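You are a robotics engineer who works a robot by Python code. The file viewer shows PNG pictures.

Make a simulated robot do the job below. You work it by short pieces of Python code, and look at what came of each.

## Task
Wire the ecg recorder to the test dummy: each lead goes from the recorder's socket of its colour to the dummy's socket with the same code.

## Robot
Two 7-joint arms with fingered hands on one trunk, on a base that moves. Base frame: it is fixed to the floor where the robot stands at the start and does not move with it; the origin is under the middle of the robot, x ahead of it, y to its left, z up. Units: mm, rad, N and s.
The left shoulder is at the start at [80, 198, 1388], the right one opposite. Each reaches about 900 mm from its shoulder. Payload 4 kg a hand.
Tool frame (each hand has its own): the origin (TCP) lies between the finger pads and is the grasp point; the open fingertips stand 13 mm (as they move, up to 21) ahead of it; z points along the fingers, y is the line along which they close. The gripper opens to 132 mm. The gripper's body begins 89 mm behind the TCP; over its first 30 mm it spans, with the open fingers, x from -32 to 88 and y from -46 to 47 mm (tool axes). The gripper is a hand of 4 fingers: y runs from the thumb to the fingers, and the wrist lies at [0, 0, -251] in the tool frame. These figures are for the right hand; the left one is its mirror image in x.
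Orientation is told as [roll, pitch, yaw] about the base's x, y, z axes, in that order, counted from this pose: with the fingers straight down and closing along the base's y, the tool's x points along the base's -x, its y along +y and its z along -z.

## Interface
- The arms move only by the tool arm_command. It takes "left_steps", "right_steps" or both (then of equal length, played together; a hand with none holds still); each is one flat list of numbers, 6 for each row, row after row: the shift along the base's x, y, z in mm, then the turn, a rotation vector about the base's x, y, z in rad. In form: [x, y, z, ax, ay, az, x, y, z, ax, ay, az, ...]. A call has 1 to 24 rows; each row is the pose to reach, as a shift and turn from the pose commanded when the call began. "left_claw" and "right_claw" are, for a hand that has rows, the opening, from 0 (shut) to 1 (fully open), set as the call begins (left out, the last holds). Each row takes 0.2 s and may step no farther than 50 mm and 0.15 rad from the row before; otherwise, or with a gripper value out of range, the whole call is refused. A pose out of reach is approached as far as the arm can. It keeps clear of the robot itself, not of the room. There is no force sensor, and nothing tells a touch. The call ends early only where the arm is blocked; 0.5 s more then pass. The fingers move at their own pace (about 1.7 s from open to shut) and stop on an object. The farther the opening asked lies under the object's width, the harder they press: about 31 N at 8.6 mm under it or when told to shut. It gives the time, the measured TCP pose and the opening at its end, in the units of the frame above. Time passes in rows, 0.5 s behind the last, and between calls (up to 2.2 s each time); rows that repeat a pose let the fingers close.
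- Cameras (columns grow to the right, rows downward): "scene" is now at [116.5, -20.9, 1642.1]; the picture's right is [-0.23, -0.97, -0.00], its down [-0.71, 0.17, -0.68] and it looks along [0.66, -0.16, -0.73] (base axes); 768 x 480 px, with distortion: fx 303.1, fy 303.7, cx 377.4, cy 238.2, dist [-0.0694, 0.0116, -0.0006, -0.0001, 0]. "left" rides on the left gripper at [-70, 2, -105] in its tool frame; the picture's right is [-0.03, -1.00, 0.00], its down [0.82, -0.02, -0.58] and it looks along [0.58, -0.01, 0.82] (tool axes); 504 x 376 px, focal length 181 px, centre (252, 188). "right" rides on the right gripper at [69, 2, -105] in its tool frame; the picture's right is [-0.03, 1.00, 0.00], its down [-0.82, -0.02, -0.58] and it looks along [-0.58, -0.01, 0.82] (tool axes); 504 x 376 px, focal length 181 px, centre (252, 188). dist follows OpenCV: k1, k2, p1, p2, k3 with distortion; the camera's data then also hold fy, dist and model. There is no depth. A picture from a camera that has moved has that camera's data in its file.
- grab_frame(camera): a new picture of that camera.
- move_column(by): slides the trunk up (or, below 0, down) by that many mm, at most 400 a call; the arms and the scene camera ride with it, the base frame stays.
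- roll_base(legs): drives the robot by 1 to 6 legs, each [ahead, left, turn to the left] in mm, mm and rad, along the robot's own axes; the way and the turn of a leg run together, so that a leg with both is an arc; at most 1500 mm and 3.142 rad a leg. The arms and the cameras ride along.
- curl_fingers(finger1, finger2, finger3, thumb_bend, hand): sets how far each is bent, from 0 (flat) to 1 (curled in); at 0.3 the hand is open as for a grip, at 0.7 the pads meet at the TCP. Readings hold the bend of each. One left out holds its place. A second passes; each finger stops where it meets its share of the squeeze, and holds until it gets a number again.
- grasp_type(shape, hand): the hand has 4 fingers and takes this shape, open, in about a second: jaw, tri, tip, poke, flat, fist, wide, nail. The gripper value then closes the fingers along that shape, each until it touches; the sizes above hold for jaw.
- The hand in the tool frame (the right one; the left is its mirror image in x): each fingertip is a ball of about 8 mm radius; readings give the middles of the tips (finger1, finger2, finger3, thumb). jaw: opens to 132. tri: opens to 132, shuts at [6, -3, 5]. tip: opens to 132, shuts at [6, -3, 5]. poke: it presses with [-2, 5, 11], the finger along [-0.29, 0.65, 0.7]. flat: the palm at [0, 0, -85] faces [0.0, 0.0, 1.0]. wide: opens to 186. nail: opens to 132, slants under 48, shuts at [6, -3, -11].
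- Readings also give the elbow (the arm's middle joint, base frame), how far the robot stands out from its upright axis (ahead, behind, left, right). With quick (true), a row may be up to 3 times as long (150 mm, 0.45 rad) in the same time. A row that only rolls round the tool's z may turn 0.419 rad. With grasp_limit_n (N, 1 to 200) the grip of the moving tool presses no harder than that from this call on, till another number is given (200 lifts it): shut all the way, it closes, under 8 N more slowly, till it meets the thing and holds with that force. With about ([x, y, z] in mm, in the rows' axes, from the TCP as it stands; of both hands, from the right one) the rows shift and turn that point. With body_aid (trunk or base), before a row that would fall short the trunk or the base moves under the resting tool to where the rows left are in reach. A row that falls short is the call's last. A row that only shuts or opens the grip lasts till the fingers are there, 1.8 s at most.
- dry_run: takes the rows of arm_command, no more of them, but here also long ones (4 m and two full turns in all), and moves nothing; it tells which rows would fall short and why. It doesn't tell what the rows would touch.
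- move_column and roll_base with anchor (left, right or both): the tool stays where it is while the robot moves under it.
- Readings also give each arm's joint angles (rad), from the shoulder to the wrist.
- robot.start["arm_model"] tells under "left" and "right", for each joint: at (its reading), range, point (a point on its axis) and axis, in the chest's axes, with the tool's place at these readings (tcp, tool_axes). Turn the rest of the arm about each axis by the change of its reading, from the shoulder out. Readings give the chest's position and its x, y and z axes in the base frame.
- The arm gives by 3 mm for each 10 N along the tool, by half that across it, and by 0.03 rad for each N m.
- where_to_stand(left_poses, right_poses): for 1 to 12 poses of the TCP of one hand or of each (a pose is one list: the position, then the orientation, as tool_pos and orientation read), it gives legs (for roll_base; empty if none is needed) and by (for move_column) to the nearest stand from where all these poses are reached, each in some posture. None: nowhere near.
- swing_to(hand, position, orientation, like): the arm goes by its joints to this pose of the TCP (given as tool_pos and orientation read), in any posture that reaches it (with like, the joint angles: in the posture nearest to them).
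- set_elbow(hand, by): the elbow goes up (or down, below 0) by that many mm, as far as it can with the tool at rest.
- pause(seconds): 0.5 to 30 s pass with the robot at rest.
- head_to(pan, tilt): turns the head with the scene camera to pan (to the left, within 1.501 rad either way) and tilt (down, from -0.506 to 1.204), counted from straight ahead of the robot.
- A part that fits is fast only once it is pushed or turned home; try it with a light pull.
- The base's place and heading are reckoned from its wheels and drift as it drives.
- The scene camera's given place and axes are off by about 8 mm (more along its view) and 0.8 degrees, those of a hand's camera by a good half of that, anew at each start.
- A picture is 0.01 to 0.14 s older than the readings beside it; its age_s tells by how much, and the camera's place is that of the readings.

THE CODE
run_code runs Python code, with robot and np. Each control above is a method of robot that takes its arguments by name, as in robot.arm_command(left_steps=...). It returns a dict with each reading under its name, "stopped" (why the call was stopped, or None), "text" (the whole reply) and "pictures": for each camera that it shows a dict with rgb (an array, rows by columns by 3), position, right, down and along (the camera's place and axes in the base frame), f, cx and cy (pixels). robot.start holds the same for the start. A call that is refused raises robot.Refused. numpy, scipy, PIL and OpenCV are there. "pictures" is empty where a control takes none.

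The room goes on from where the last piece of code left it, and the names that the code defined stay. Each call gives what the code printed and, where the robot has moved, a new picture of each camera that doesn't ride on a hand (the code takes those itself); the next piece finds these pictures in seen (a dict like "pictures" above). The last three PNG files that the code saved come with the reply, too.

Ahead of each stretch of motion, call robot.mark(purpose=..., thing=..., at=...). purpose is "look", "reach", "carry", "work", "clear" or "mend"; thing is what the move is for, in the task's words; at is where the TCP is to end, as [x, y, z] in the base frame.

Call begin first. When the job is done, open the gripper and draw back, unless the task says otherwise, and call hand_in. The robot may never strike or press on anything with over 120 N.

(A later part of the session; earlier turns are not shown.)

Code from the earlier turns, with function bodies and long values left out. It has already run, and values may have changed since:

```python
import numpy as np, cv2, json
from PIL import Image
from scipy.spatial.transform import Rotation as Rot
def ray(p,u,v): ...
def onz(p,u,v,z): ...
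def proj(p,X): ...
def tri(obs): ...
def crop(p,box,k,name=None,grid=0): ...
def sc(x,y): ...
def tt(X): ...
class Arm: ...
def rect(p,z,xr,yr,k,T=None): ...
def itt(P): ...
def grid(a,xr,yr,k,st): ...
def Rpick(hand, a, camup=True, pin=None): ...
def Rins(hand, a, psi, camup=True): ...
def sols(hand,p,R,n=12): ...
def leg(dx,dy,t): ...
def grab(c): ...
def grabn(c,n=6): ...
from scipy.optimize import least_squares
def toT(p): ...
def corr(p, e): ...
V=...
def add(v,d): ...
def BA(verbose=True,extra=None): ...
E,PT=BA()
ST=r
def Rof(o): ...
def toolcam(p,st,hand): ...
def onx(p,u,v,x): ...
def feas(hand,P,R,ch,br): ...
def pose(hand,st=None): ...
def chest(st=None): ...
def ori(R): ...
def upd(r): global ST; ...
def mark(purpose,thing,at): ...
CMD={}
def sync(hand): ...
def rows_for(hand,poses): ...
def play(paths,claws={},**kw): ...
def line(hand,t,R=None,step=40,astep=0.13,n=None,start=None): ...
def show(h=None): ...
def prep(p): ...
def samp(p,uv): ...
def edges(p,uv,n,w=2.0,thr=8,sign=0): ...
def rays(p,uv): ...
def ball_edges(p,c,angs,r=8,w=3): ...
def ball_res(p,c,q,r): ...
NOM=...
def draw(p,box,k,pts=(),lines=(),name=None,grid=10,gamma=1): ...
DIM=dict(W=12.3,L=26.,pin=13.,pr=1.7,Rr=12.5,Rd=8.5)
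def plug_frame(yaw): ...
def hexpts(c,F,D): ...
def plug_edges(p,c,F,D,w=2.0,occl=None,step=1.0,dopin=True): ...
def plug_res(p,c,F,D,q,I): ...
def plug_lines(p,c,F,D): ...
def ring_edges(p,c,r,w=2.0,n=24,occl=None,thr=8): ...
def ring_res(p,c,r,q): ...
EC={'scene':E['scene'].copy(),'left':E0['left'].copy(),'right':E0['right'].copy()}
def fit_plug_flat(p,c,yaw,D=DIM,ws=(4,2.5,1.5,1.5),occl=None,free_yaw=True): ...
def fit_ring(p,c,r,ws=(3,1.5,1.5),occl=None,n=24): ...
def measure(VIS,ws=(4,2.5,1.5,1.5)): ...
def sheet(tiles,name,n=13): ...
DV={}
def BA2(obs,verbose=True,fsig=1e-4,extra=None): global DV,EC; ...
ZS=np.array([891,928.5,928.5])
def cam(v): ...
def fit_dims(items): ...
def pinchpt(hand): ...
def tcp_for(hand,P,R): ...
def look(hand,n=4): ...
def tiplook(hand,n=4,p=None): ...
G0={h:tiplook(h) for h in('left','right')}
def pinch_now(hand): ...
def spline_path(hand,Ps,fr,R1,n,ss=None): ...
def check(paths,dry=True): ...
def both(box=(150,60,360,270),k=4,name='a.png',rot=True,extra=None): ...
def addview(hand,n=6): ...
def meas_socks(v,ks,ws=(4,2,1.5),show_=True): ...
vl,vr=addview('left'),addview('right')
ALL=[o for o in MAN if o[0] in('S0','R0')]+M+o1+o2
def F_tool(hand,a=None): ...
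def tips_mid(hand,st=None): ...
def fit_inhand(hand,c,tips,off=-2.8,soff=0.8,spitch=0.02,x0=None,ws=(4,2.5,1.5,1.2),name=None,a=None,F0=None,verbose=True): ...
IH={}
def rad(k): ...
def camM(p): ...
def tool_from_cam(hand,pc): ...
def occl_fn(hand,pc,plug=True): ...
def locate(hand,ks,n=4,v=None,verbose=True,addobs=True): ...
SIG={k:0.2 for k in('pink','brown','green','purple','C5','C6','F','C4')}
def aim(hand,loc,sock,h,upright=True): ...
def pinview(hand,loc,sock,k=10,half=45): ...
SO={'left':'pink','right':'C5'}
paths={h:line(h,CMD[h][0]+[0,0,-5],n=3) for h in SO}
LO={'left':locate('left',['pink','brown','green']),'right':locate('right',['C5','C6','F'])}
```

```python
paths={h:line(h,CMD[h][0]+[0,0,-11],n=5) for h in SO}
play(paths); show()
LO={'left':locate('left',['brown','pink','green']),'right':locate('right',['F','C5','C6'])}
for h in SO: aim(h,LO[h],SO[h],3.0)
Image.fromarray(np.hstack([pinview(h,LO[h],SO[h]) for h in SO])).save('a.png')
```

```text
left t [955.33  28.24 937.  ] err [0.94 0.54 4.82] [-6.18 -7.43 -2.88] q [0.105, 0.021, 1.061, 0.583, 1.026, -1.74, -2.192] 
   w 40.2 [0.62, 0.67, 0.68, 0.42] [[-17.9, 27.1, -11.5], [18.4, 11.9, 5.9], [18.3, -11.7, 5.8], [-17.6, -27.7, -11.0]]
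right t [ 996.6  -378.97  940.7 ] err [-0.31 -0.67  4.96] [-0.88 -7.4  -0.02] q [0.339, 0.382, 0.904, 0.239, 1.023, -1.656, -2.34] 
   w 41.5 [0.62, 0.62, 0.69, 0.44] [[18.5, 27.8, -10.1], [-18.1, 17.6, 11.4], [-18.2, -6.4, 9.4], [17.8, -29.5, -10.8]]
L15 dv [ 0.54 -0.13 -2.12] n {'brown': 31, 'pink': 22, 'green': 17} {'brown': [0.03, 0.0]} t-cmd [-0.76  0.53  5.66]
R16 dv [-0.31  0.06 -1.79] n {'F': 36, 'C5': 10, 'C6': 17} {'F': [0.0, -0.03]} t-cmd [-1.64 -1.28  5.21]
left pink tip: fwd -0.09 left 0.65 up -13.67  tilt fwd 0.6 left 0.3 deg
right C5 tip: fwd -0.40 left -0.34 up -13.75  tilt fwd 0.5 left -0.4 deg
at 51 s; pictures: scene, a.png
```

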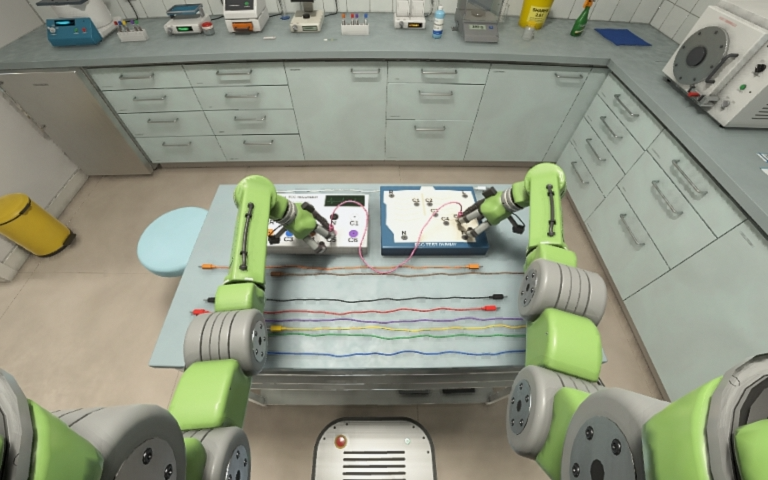

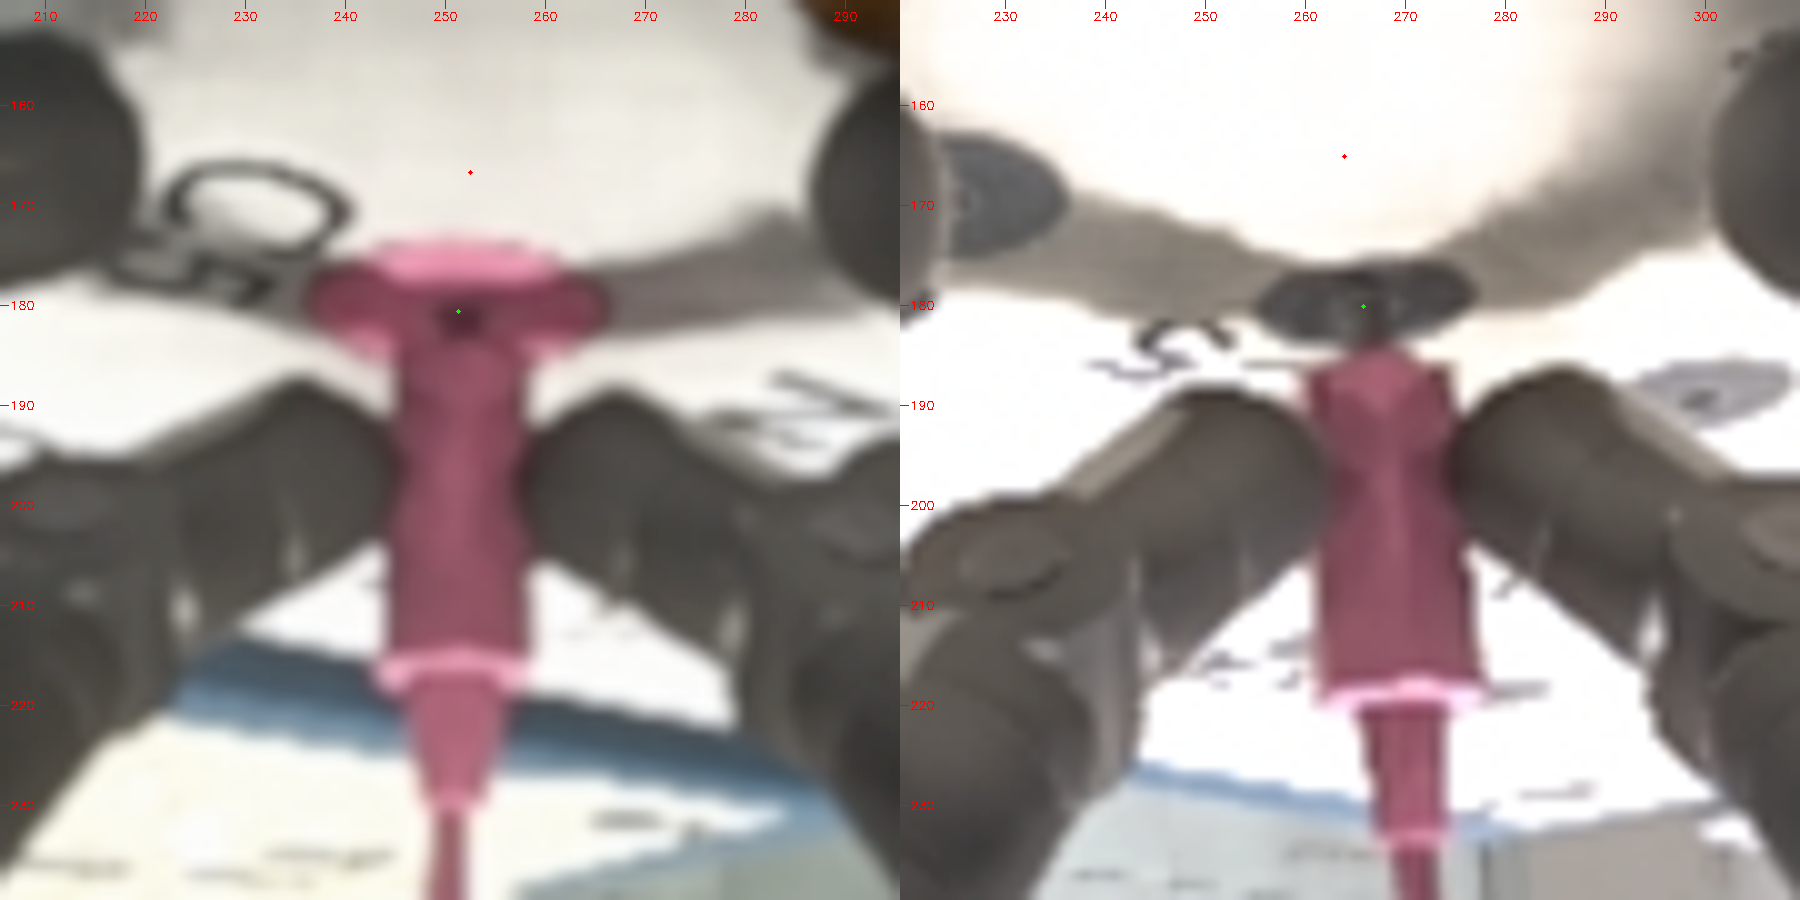

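```python
def fit_insock(hand,loc,sock,gap0,ws=(3,2,1.5),verbose=True,st=None):
    c=loc['cam']; R=loc['R']; psi=np.arctan2(R[1,2],R[0,2]); fw=np.array([np.cos(psi),np.sin(psi),0]); e=np.array([0,0,-1.]); F0=np.stack([e,np.cross(-fw,e),-fw],1)
    tips=loc['t']+tips_mid(hand,st)@R.T; tu=proj(c,tips); tr=8*c['f']/((tips.mean(0)-c['position'])@c['along'])
    def occl(P):
        o=np.linalg.norm(P[:,None]-tu[None],axis=2).min(1)<tr+1.5
        return o
    S_=PT['s_'+sock]
    def mk(x):
        F=F0@Rot.from_rotvec([x[3],x[1],x[2]]).as_matrix(); return S_+F0[:,1]*x[4]-F[:,0]*(x[0]+DIM['L']/2),F
    best=None
    for g in np.atleast_1d(gap0):
        x=np.array([g,0,0,0,0.])
        for w in ws:
            cc,F=mk(x); q,I=plug_edges(c,cc,F,DIM,w,occl,step=0.7,dopin=False)
            s=least_squares(lambda y:np.r_[plug_res(c,*mk(y),DIM,q,I)/0.4,y[1]/0.01,y[2]/0.1,y[3]/0.15,y[4]/0.5,(y[0]-g)/10],x,loss='soft_l1',x_scale=[1,.05,.05,.05,1]); x=s.x
        sc_=(np.abs(s.fun[:len(q)])<1).sum()
        if best is None or sc_>best[0]: best=(sc_,x,q)
    _,x,q=best; cc,F=mk(x); m=tips.mean(0)-S_
    if verbose: print(hand,sock,'gap %.2f'%x[0],'pitch,yaw,roll',np.degrees(x[1:4]),'side %.2f'%x[4],'| pinch fwd %.1f left %.1f up %.1f'%(m@fw,m@np.cross([0,0,1.],fw),m[2]),'width %.1f'%np.linalg.norm(tips[0]-tips[1]))
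    uv=proj(c,S_)[0].astype(int)
    return dict(x=x,gap=x[0],pinch=tips.mean(0),fw=fw,im=draw(c,(uv[0]-40,uv[1]-18,uv[0]+40,uv[1]+62),11,[(q,(255,255,0)),(tu,(0,255,255)),(proj(c,S_),(0,255,0))],plug_lines(c,cc,F,DIM)[:1],gamma=0.7))
FS={h:fit_insock(h,LO[h],SO[h],6) for h in SO}
Image.fromarray(np.hstack([FS[h]['im'] for h in SO])).save('a.png')
```

```text
left pink gap 6.23 pitch,yaw,roll [ 0.07  0.53 12.42] side 0.34 | pinch fwd -3.5 left 0.4 up 16.8 width 23.6
right C5 gap 5.29 pitch,yaw,roll [ 0.03 -0.59  3.09] side -0.24 | pinch fwd -4.0 left 0.6 up 16.1 width 24.1
at 51 s; pictures: a.png
```

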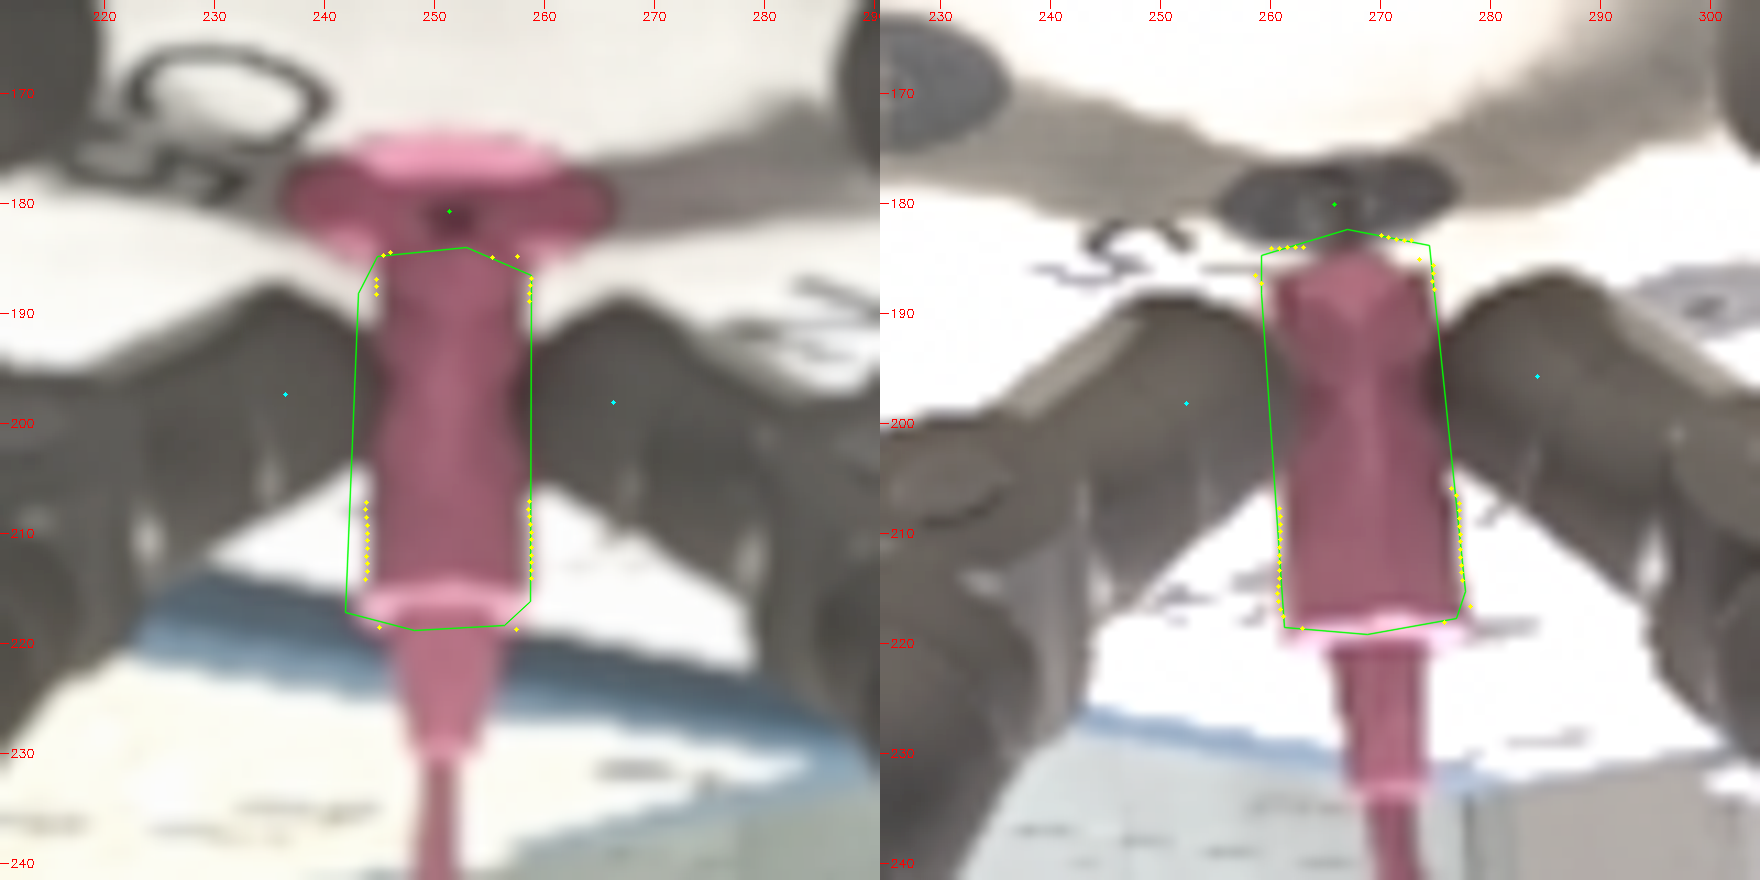

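```python
mark('mend','plugs of the pink lead',CMD['left'][0]+[0,0,25])
play({h:line(h,CMD[h][0]+[0,0,4],n=1) for h in SO})
for h in SO: upd(robot.curl_fingers(finger2=0.645,finger3=0.645,hand=h))
paths={}
for h in SO:
    R=CMD[h][1]; bias=np.array([-0.8,0,0.8])
    P=PT['s_'+SO[h]]+[0,0,6.4+25+7.5]
    paths[h]=line(h,P-R@(pinchpt(h)+[0,0,1])-bias,R,n=3)
play(paths); show()
RG={'left':['brown','pink','green'],'right':['F','C5','C6']}
IH0=IH; IH={}
LO={h:locate(h,RG[h]) for h in SO}
FS={h:fit_insock(h,LO[h],SO[h],[5,6.5,8]) for h in SO}
Image.fromarray(np.hstack([FS[h]['im'] for h in SO])).save('a.png')
```

```text
left t [956.26  24.55 960.5 ] err [ 0.52 -0.2   0.86] [ 1.17 -0.17 -3.41] q [0.096, 0.016, 1.121, 0.581, 1.045, -1.803, -2.128] 
   w 40.3 [0.62, 0.64, 0.64, 0.4] [[-17.9, 27.1, -11.5], [17.9, 18.5, 5.5], [17.9, -17.9, 6.1], [-17.6, -27.7, -11.0]]
right t [ 994.92 -371.97  961.2 ] err [-1.06 -0.8   1.64] [-2.36 -1.51 -0.98] q [0.323, 0.33, 1.004, 0.246, 1.037, -1.714, -2.276] 
   w 41.7 [0.62, 0.64, 0.64, 0.4] [[18.5, 27.8, -10.1], [-18.2, 18.7, 5.5], [-17.2, -16.6, 4.7], [17.8, -29.5, -10.8]]
L17 dv [ 0.19  0.37 -0.57] n {'brown': 36, 'pink': 31, 'green': 36} {'brown': [-0.0, -0.01], 'pink': [-0.01, 0.12], 'green': [0.01, -0.06]} t-cmd [0.81 0.04 0.82]
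R18 dv [ 0.21  0.31 -0.56] n {'F': 36, 'C5': 29, 'C6': 36} {'F': [0.0, -0.01], 'C5': [-0.04, 0.02], 'C6': [0.04, 0.05]} t-cmd [-2.15 -0.5   1.09]
left pink gap 5.52 pitch,yaw,roll [-0.4   0.63  8.15] side 0.19 | pinch fwd 0.6 left 1.1 up 39.1 width 36.4
right C5 gap 6.46 pitch,yaw,roll [-0.01 -0.25  5.39] side -0.29 | pinch fwd -1.8 left 1.9 up 39.8 width 35.3
at 55 s; pictures: scene, a.png
```

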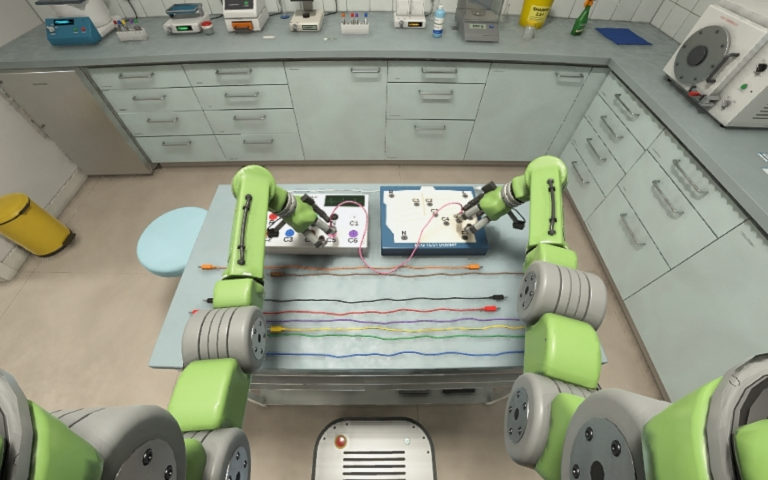

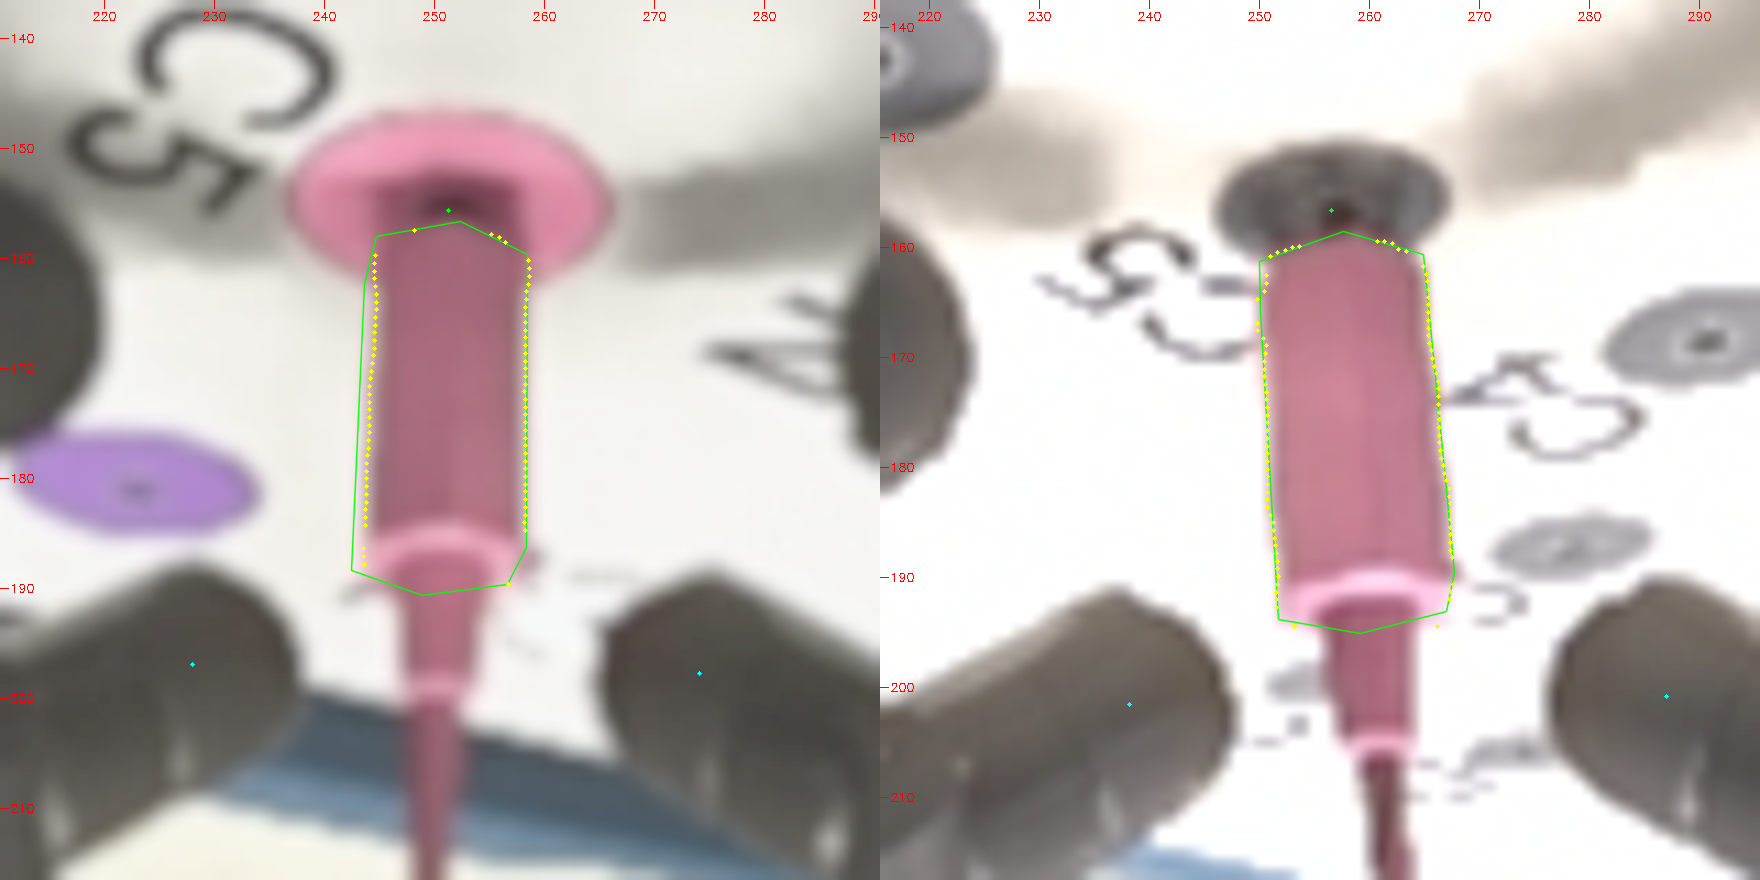

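```python
DIM.update(W=11.4)
fw=FS['right']['fw']; sd=np.cross([0,0,1.],fw)
play({'right':line('right',CMD['right'][0]+fw*1.8-sd*1.5,n=1)})
for h in SO: upd(robot.curl_fingers(finger2=0.70,finger3=0.70,hand=h))
show()
mark('work','plugs of the pink lead',CMD['left'][0]+[0,0,-10])
play({h:line(h,CMD[h][0]+[0,0,-10],n=4) for h in SO}); show()
LO={h:locate(h,RG[h]) for h in SO}
FS={h:fit_insock(h,LO[h],SO[h],[0,2,4,6]) for h in SO}
Image.fromarray(np.hstack([FS[h]['im'] for h in SO])).save('a.png')
```

```text
left t [956.02  24.7  960.6 ] err [ 0.28 -0.05  0.96] [-1.42 -1.68 -1.4 ] q [0.096, 0.017, 1.121, 0.581, 1.045, -1.803, -2.128] 
   w 40.3 [0.62, 0.7, 0.69, 0.4] [[-17.9, 27.1, -11.5], [17.8, 7.6, 5.8], [18.4, -8.8, 4.6], [-17.6, -27.7, -11.0]]
right t [ 997.84 -370.38  960.4 ] err [-0.4   0.2   0.84] [-2.36 -1.51 -0.98] q [0.321, 0.346, 0.99, 0.243, 1.035, -1.709, -2.276] 
   w 41.5 [0.62, 0.69, 0.69, 0.42] [[18.5, 27.8, -10.1], [-17.5, 9.0, 6.0], [-18.1, -9.0, 6.2], [17.8, -29.5, -10.8]]
OFF right [ 1.08 -1.82  5.94] [ 0.   -0.01 -0.  ]
left t [956.93  24.3  955.2 ] err [ 1.19 -0.46  5.56] [ -5.76 -10.16  -3.36] q [0.098, 0.019, 1.101, 0.585, 1.04, -1.778, -2.149] 
   w 40.3 [0.62, 0.69, 0.7, 0.4] [[-17.9, 27.1, -11.5], [17.8, 9.5, 5.9], [18.2, -8.1, 5.7], [-17.6, -27.7, -11.0]]
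right t [ 999.32 -372.41  955.5 ] err [ 1.08 -1.82  5.94] [ 1.17 -8.08 -3.52] q [0.325, 0.367, 0.949, 0.241, 1.035, -1.684, -2.299] 
   w 41.5 [0.62, 0.68, 0.7, 0.4] [[18.5, 27.8, -10.1], [-17.8, 11.3, 4.8], [-18.5, -8.7, 4.5], [17.8, -29.5, -10.8]]
L19 dv [ 0.27  1.14 -1.15] n {'brown': 36, 'pink': 31, 'green': 36} {'brown': [-0.01, 0.0], 'green': [-0.01, -0.09]} t-cmd [ 0.81 -0.15  6.63]
R20 dv [ 0.69  0.02 -0.66] n {'F': 36, 'C5': 27, 'C6': 36} {'F': [0.01, 0.01], 'C5': [-0.06, -0.07], 'C6': [0.02, -0.03]} t-cmd [-0.24 -1.16  6.25]
left pink gap 4.67 pitch,yaw,roll [-0.03  0.33  2.72] side -0.30 | pinch fwd 0.8 left 0.6 up 35.1 width 17.6
right C5 gap 4.70 pitch,yaw,roll [ 3.94 -1.02  1.69] side 0.04 | pinch fwd 0.7 left -1.3 up 35.7 width 20.0
at 59 s; pictures: scene, a.png
```

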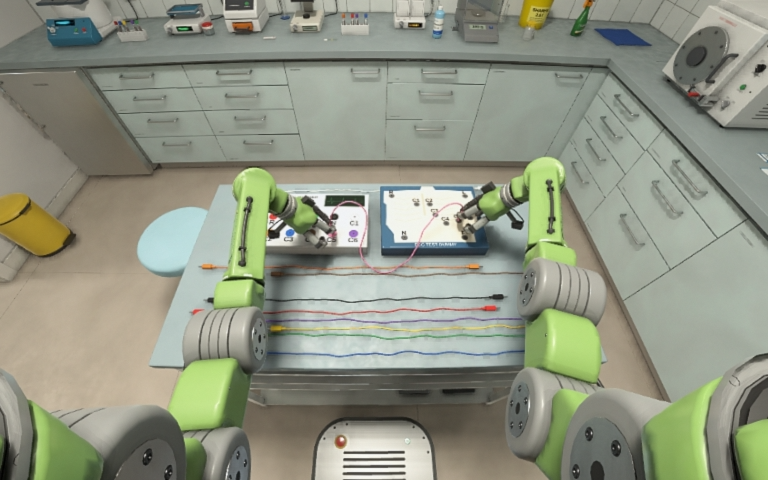

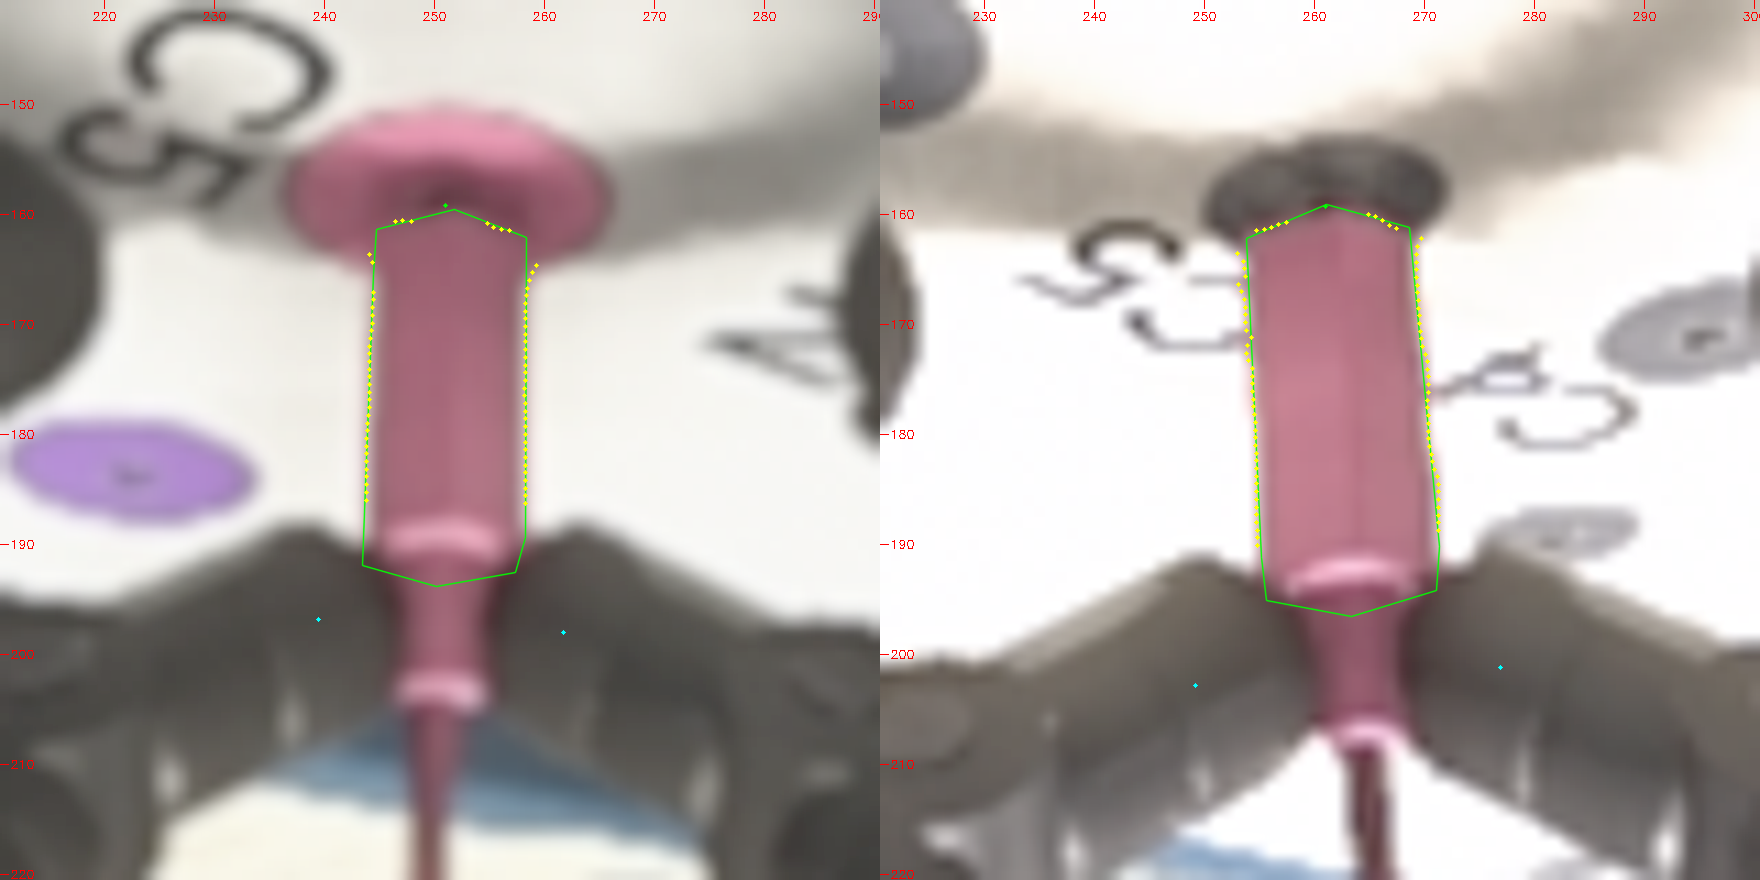

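```python
play({h:line(h,CMD[h][0]+[0,0,-8],n=4) for h in SO}); show()
LO={h:locate(h,RG[h]) for h in SO}
FS={h:fit_insock(h,LO[h],SO[h],[0,2,4]) for h in SO}
Image.fromarray(np.hstack([FS[h]['im'] for h in SO])).save('a.png')
```

```text
OFF left [ 0.83 -0.23  9.06] [-0.01 -0.02 -0.  ]
OFF right [0.38 0.37 9.24] [ 0.   -0.01 -0.  ]
left t [956.58  24.52 950.7 ] err [ 0.83 -0.23  9.06] [-10.97 -15.14  -3.32] q [0.098, 0.026, 1.079, 0.585, 1.035, -1.758, -2.166] 
   w 40.3 [0.62, 0.7, 0.69, 0.97] [[-17.9, 27.1, -11.5], [18.3, 8.2, 5.4], [18.4, -9.5, 5.2], [-17.6, -27.7, -11.0]]
right t [ 998.62 -370.21  950.8 ] err [0.38 0.37 9.24] [  4.37 -12.02  -0.04] q [0.323, 0.374, 0.927, 0.244, 1.031, -1.669, -2.314] 
   w 41.3 [0.62, 0.69, 0.69, 0.4] [[18.5, 27.8, -10.1], [-17.6, 10.0, 6.3], [-17.6, -8.5, 5.1], [17.8, -29.5, -10.8]]
L21 dv [-0.85  0.65 -1.49] n {'brown': 36, 'pink': 28, 'green': 29} {'brown': [0.01, -0.0], 'green': [0.06, -0.12]} t-cmd [-0.08 -0.42  9.03]
R22 dv [ 0.11  0.08 -0.64] n {'F': 36, 'C5': 28, 'C6': 28} {'F': [0.0, -0.02], 'C5': [-0.09, 0.08], 'C6': [0.1, 0.13]} t-cmd [-0.79 -0.52  9.59]
left pink gap -0.31 pitch,yaw,roll [ 0.06  1.56 -0.08] side 0.06 | pinch fwd 0.6 left 1.0 up 30.2 width 17.7
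right C5 gap -2.49 pitch,yaw,roll [ 0.5  -0.9   0.74] side -0.06 | pinch fwd 0.9 left -1.0 up 30.0 width 18.5
at 61 s; pictures: scene, a.png
```

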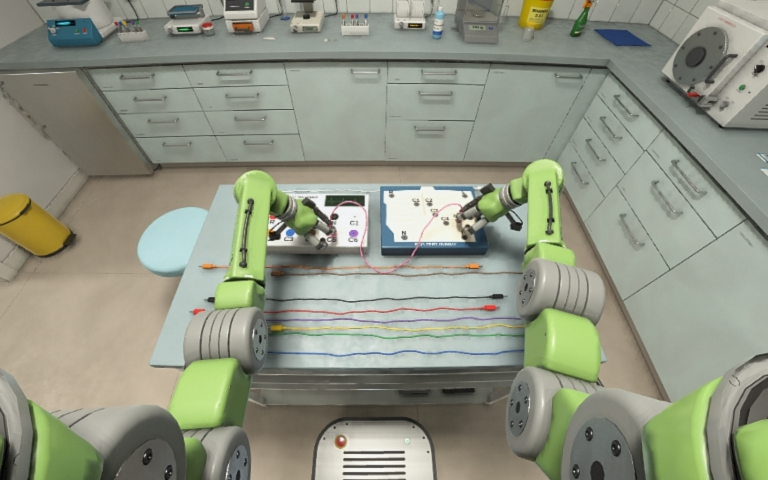

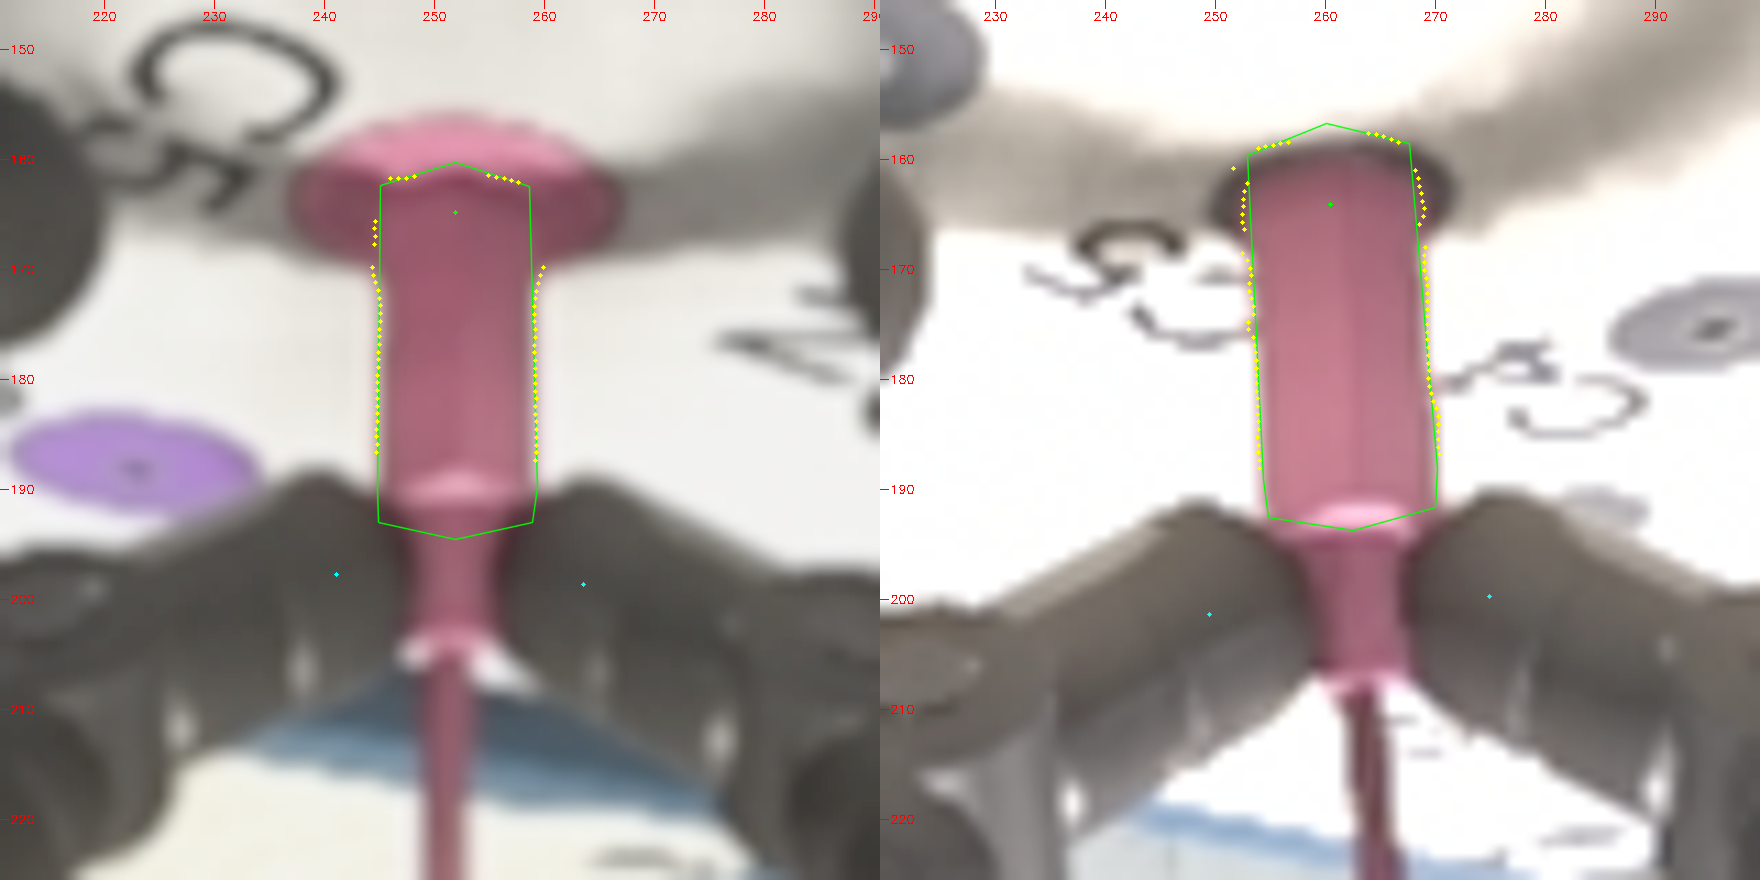

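```python
play({h:line(h,CMD[h][0]+[0,0,-3],n=2) for h in SO})
LO={h:locate(h,RG[h],verbose=False) for h in SO}
FS={h:fit_insock(h,LO[h],SO[h],[0]) for h in SO}
i1=np.hstack([FS[h]['im'] for h in SO])
play({h:line(h,CMD[h][0]+[0,0,15],n=4) for h in SO}); show()
LO={h:locate(h,RG[h]) for h in SO}
FS={h:fit_insock(h,LO[h],SO[h],[0]) for h in SO}
Image.fromarray(i1).save('a.png')
Image.fromarray(np.hstack([FS[h]['im'] for h in SO])).save('b.png')
```

```text
OFF left [ 0.81 -0.13 11.86] [-0.01 -0.02 -0.  ]
OFF right [-0.75 -0.08 11.14] [ 0.01 -0.02  0.  ]
left pink gap -0.15 pitch,yaw,roll [-0.06  0.51  4.07] side -0.24 | pinch fwd 0.3 left 1.0 up 30.1 width 17.7
right C5 gap -2.49 pitch,yaw,roll [ 0.38 -1.37  0.81] side -0.04 | pinch fwd 1.1 left -2.3 up 30.4 width 18.2
left t [957.82  23.57 954.2 ] err [ 2.07 -1.18  0.56] [-0.13  0.07 -0.91] q [0.094, 0.016, 1.107, 0.586, 1.038, -1.789, -2.138] 
   w 40.3 [0.62, 0.69, 0.69, 0.42] [[-17.9, 27.1, -11.5], [18.7, 9.7, 6.7], [18.0, -9.1, 7.2], [-17.6, -27.7, -11.0]]
right t [ 997.95 -371.79  952.4 ] err [-0.29 -1.21 -1.16] [0.88 3.67 1.57] q [0.323, 0.356, 0.96, 0.244, 1.033, -1.698, -2.288] 
   w 41.4 [0.62, 0.68, 0.7, 0.43] [[18.5, 27.8, -10.1], [-17.5, 12.4, 4.8], [-17.9, -7.1, 5.3], [17.8, -29.5, -10.8]]
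L25 dv [ 0.42  0.03 -0.67] n {'brown': 36, 'pink': 29, 'green': 33} {'brown': [-0.01, 0.0], 'pink': [0.1, 0.01], 'green': [-0.03, -0.05]} t-cmd [ 0.31 -0.56  0.73]
R26 dv [ 1.8  -0.01 -0.46] n {'F': 36, 'C5': 27, 'C6': 30} {'F': [0.0, 0.0], 'C5': [-0.12, -0.11], 'C6': [0.11, 0.06]} t-cmd [-1.4  -1.27  0.46]
left pink gap 0.06 pitch,yaw,roll [ 0.05  0.53 -0.2 ] side -0.28 | pinch fwd 1.8 left 0.4 up 32.2 width 18.8
right C5 gap -2.73 pitch,yaw,roll [0.77 1.41 0.89] side -0.22 | pinch fwd -0.1 left 0.9 up 33.3 width 19.5
at 63 s; pictures: scene, a.png, b.png
```

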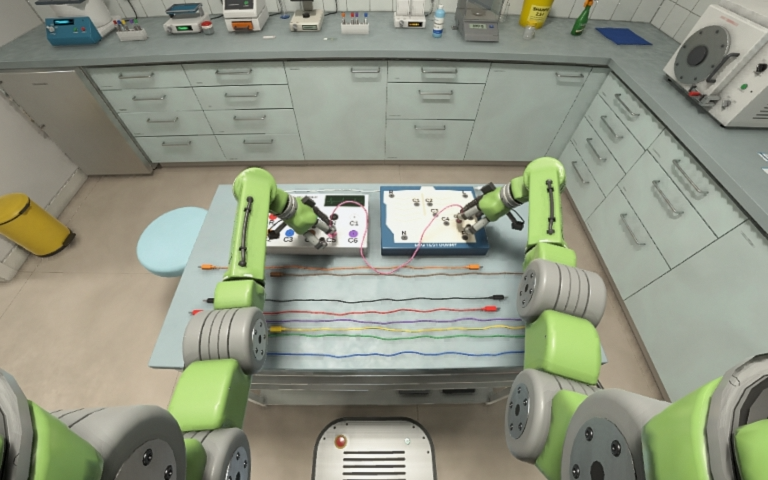

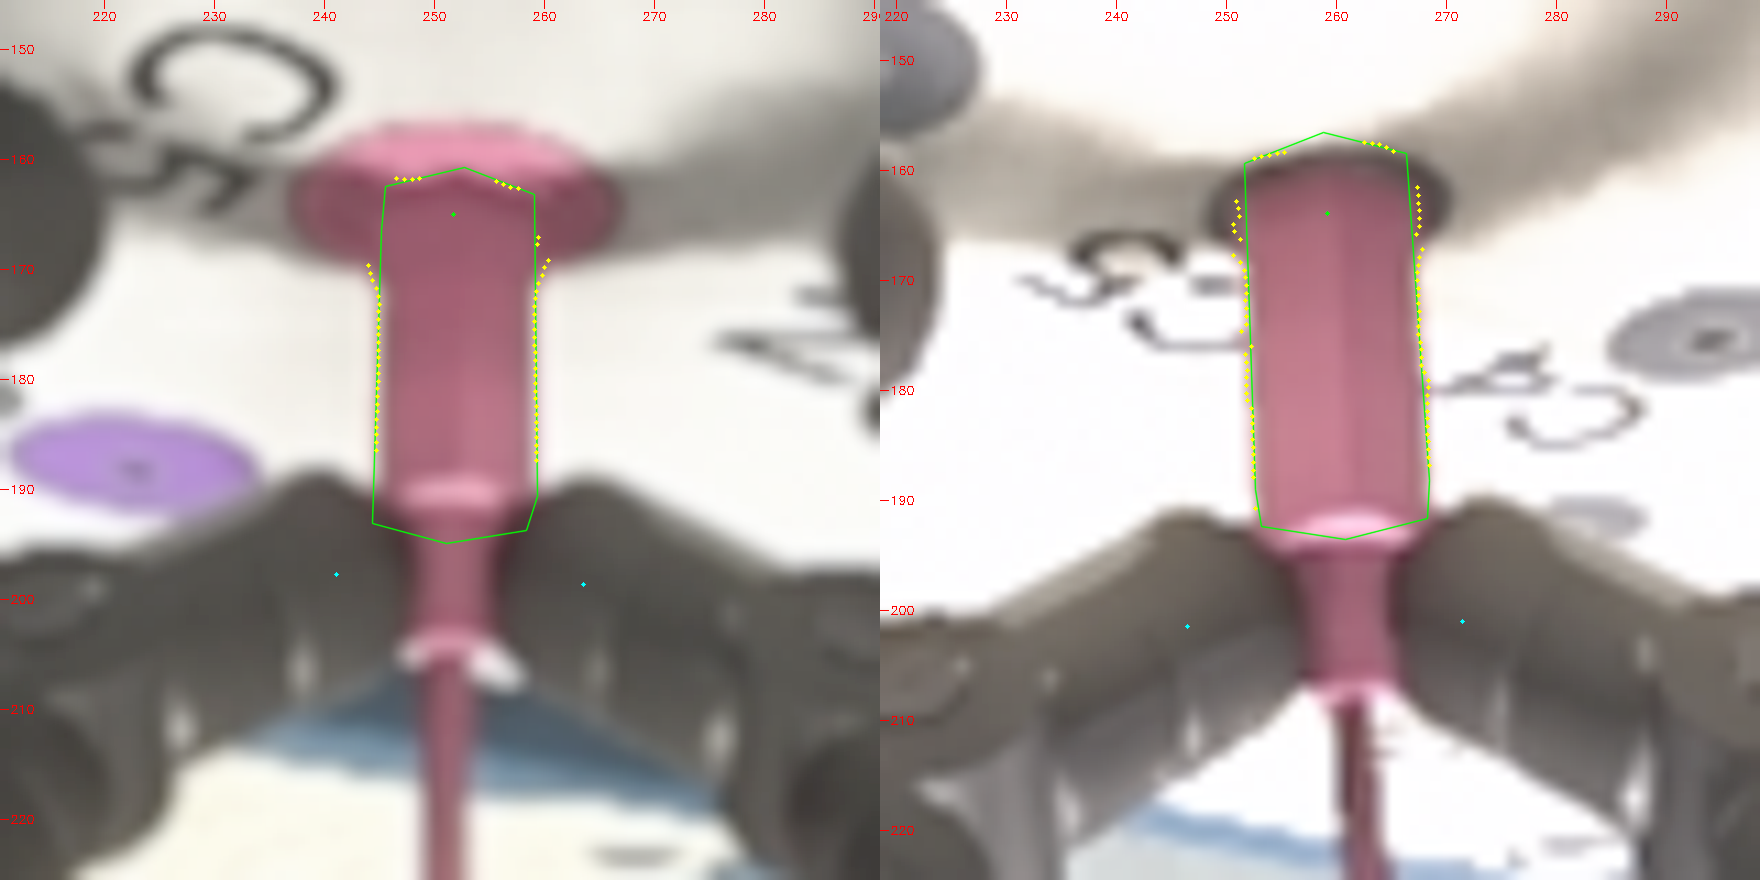

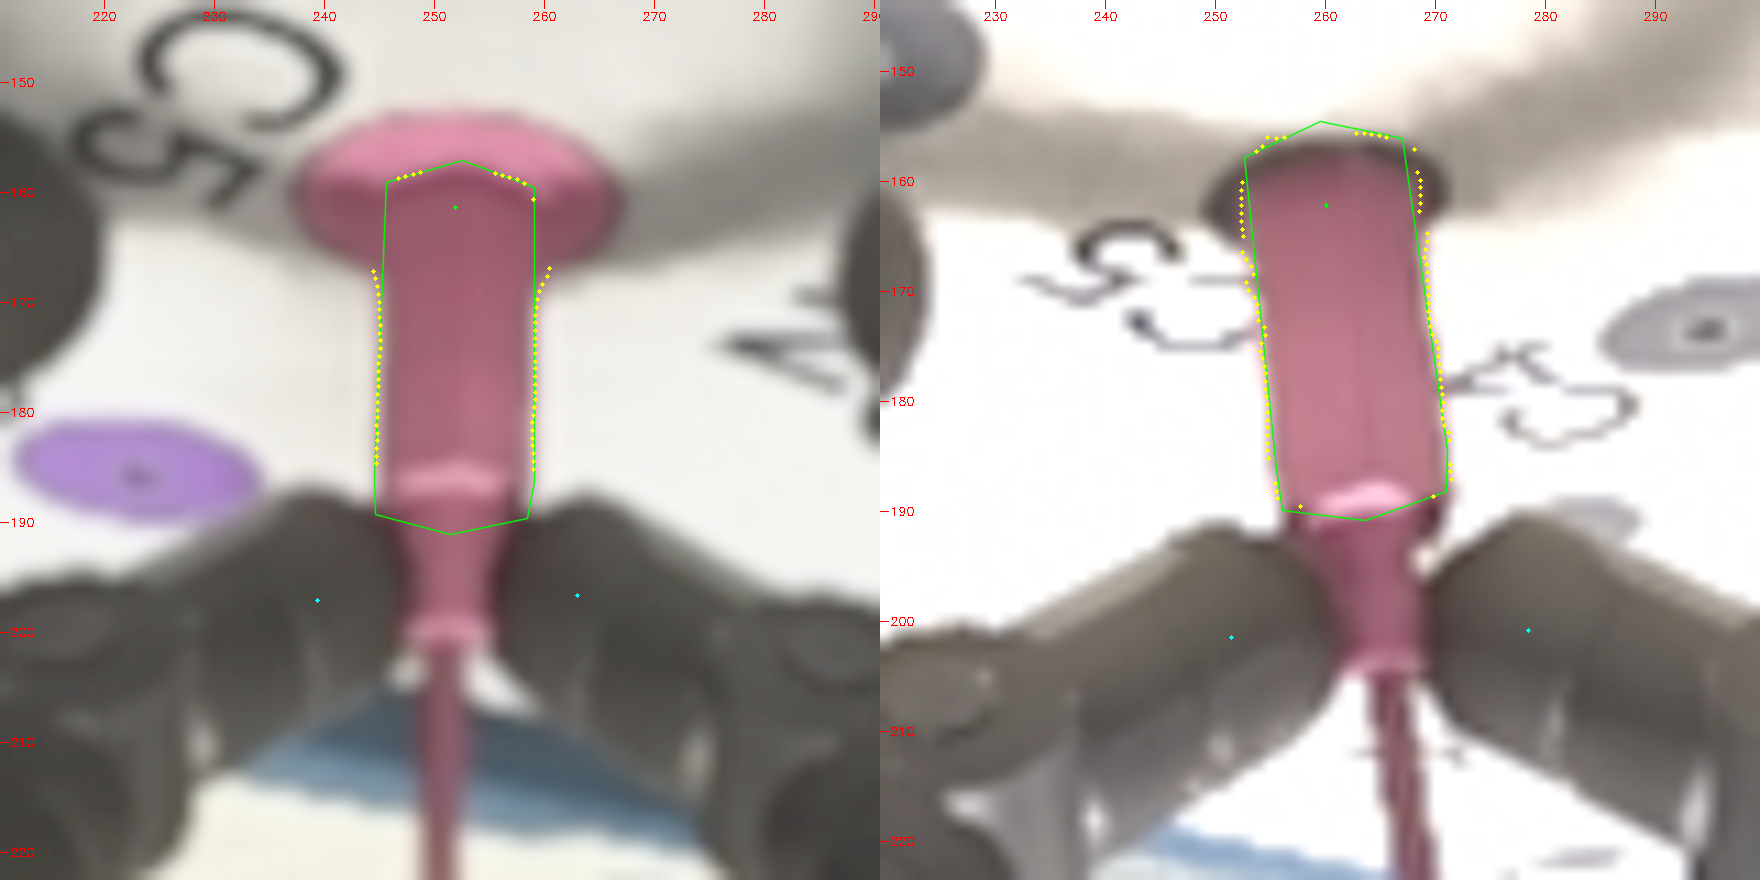

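```python
for v in ('L7','R8'):
    c=cam(v); xr=(860,1100); yr=(-80,230) if v[0]=='L' else (-470,-160)
    a=grid(rect(c,ZS[1],xr,yr,3),xr,yr,3,20); Image.fromarray(a).save(v+'.png')
ims=[]
for h,p in(('left',G0['left']),('right',G0['right'])):
    ims.append(draw(p,(60,140,500,290),4,gamma=0.55,grid=20))
Image.fromarray(np.vstack(ims)).save('a.png')
```

```text
at 63 s; pictures: L7.png, R8.png, a.png
```

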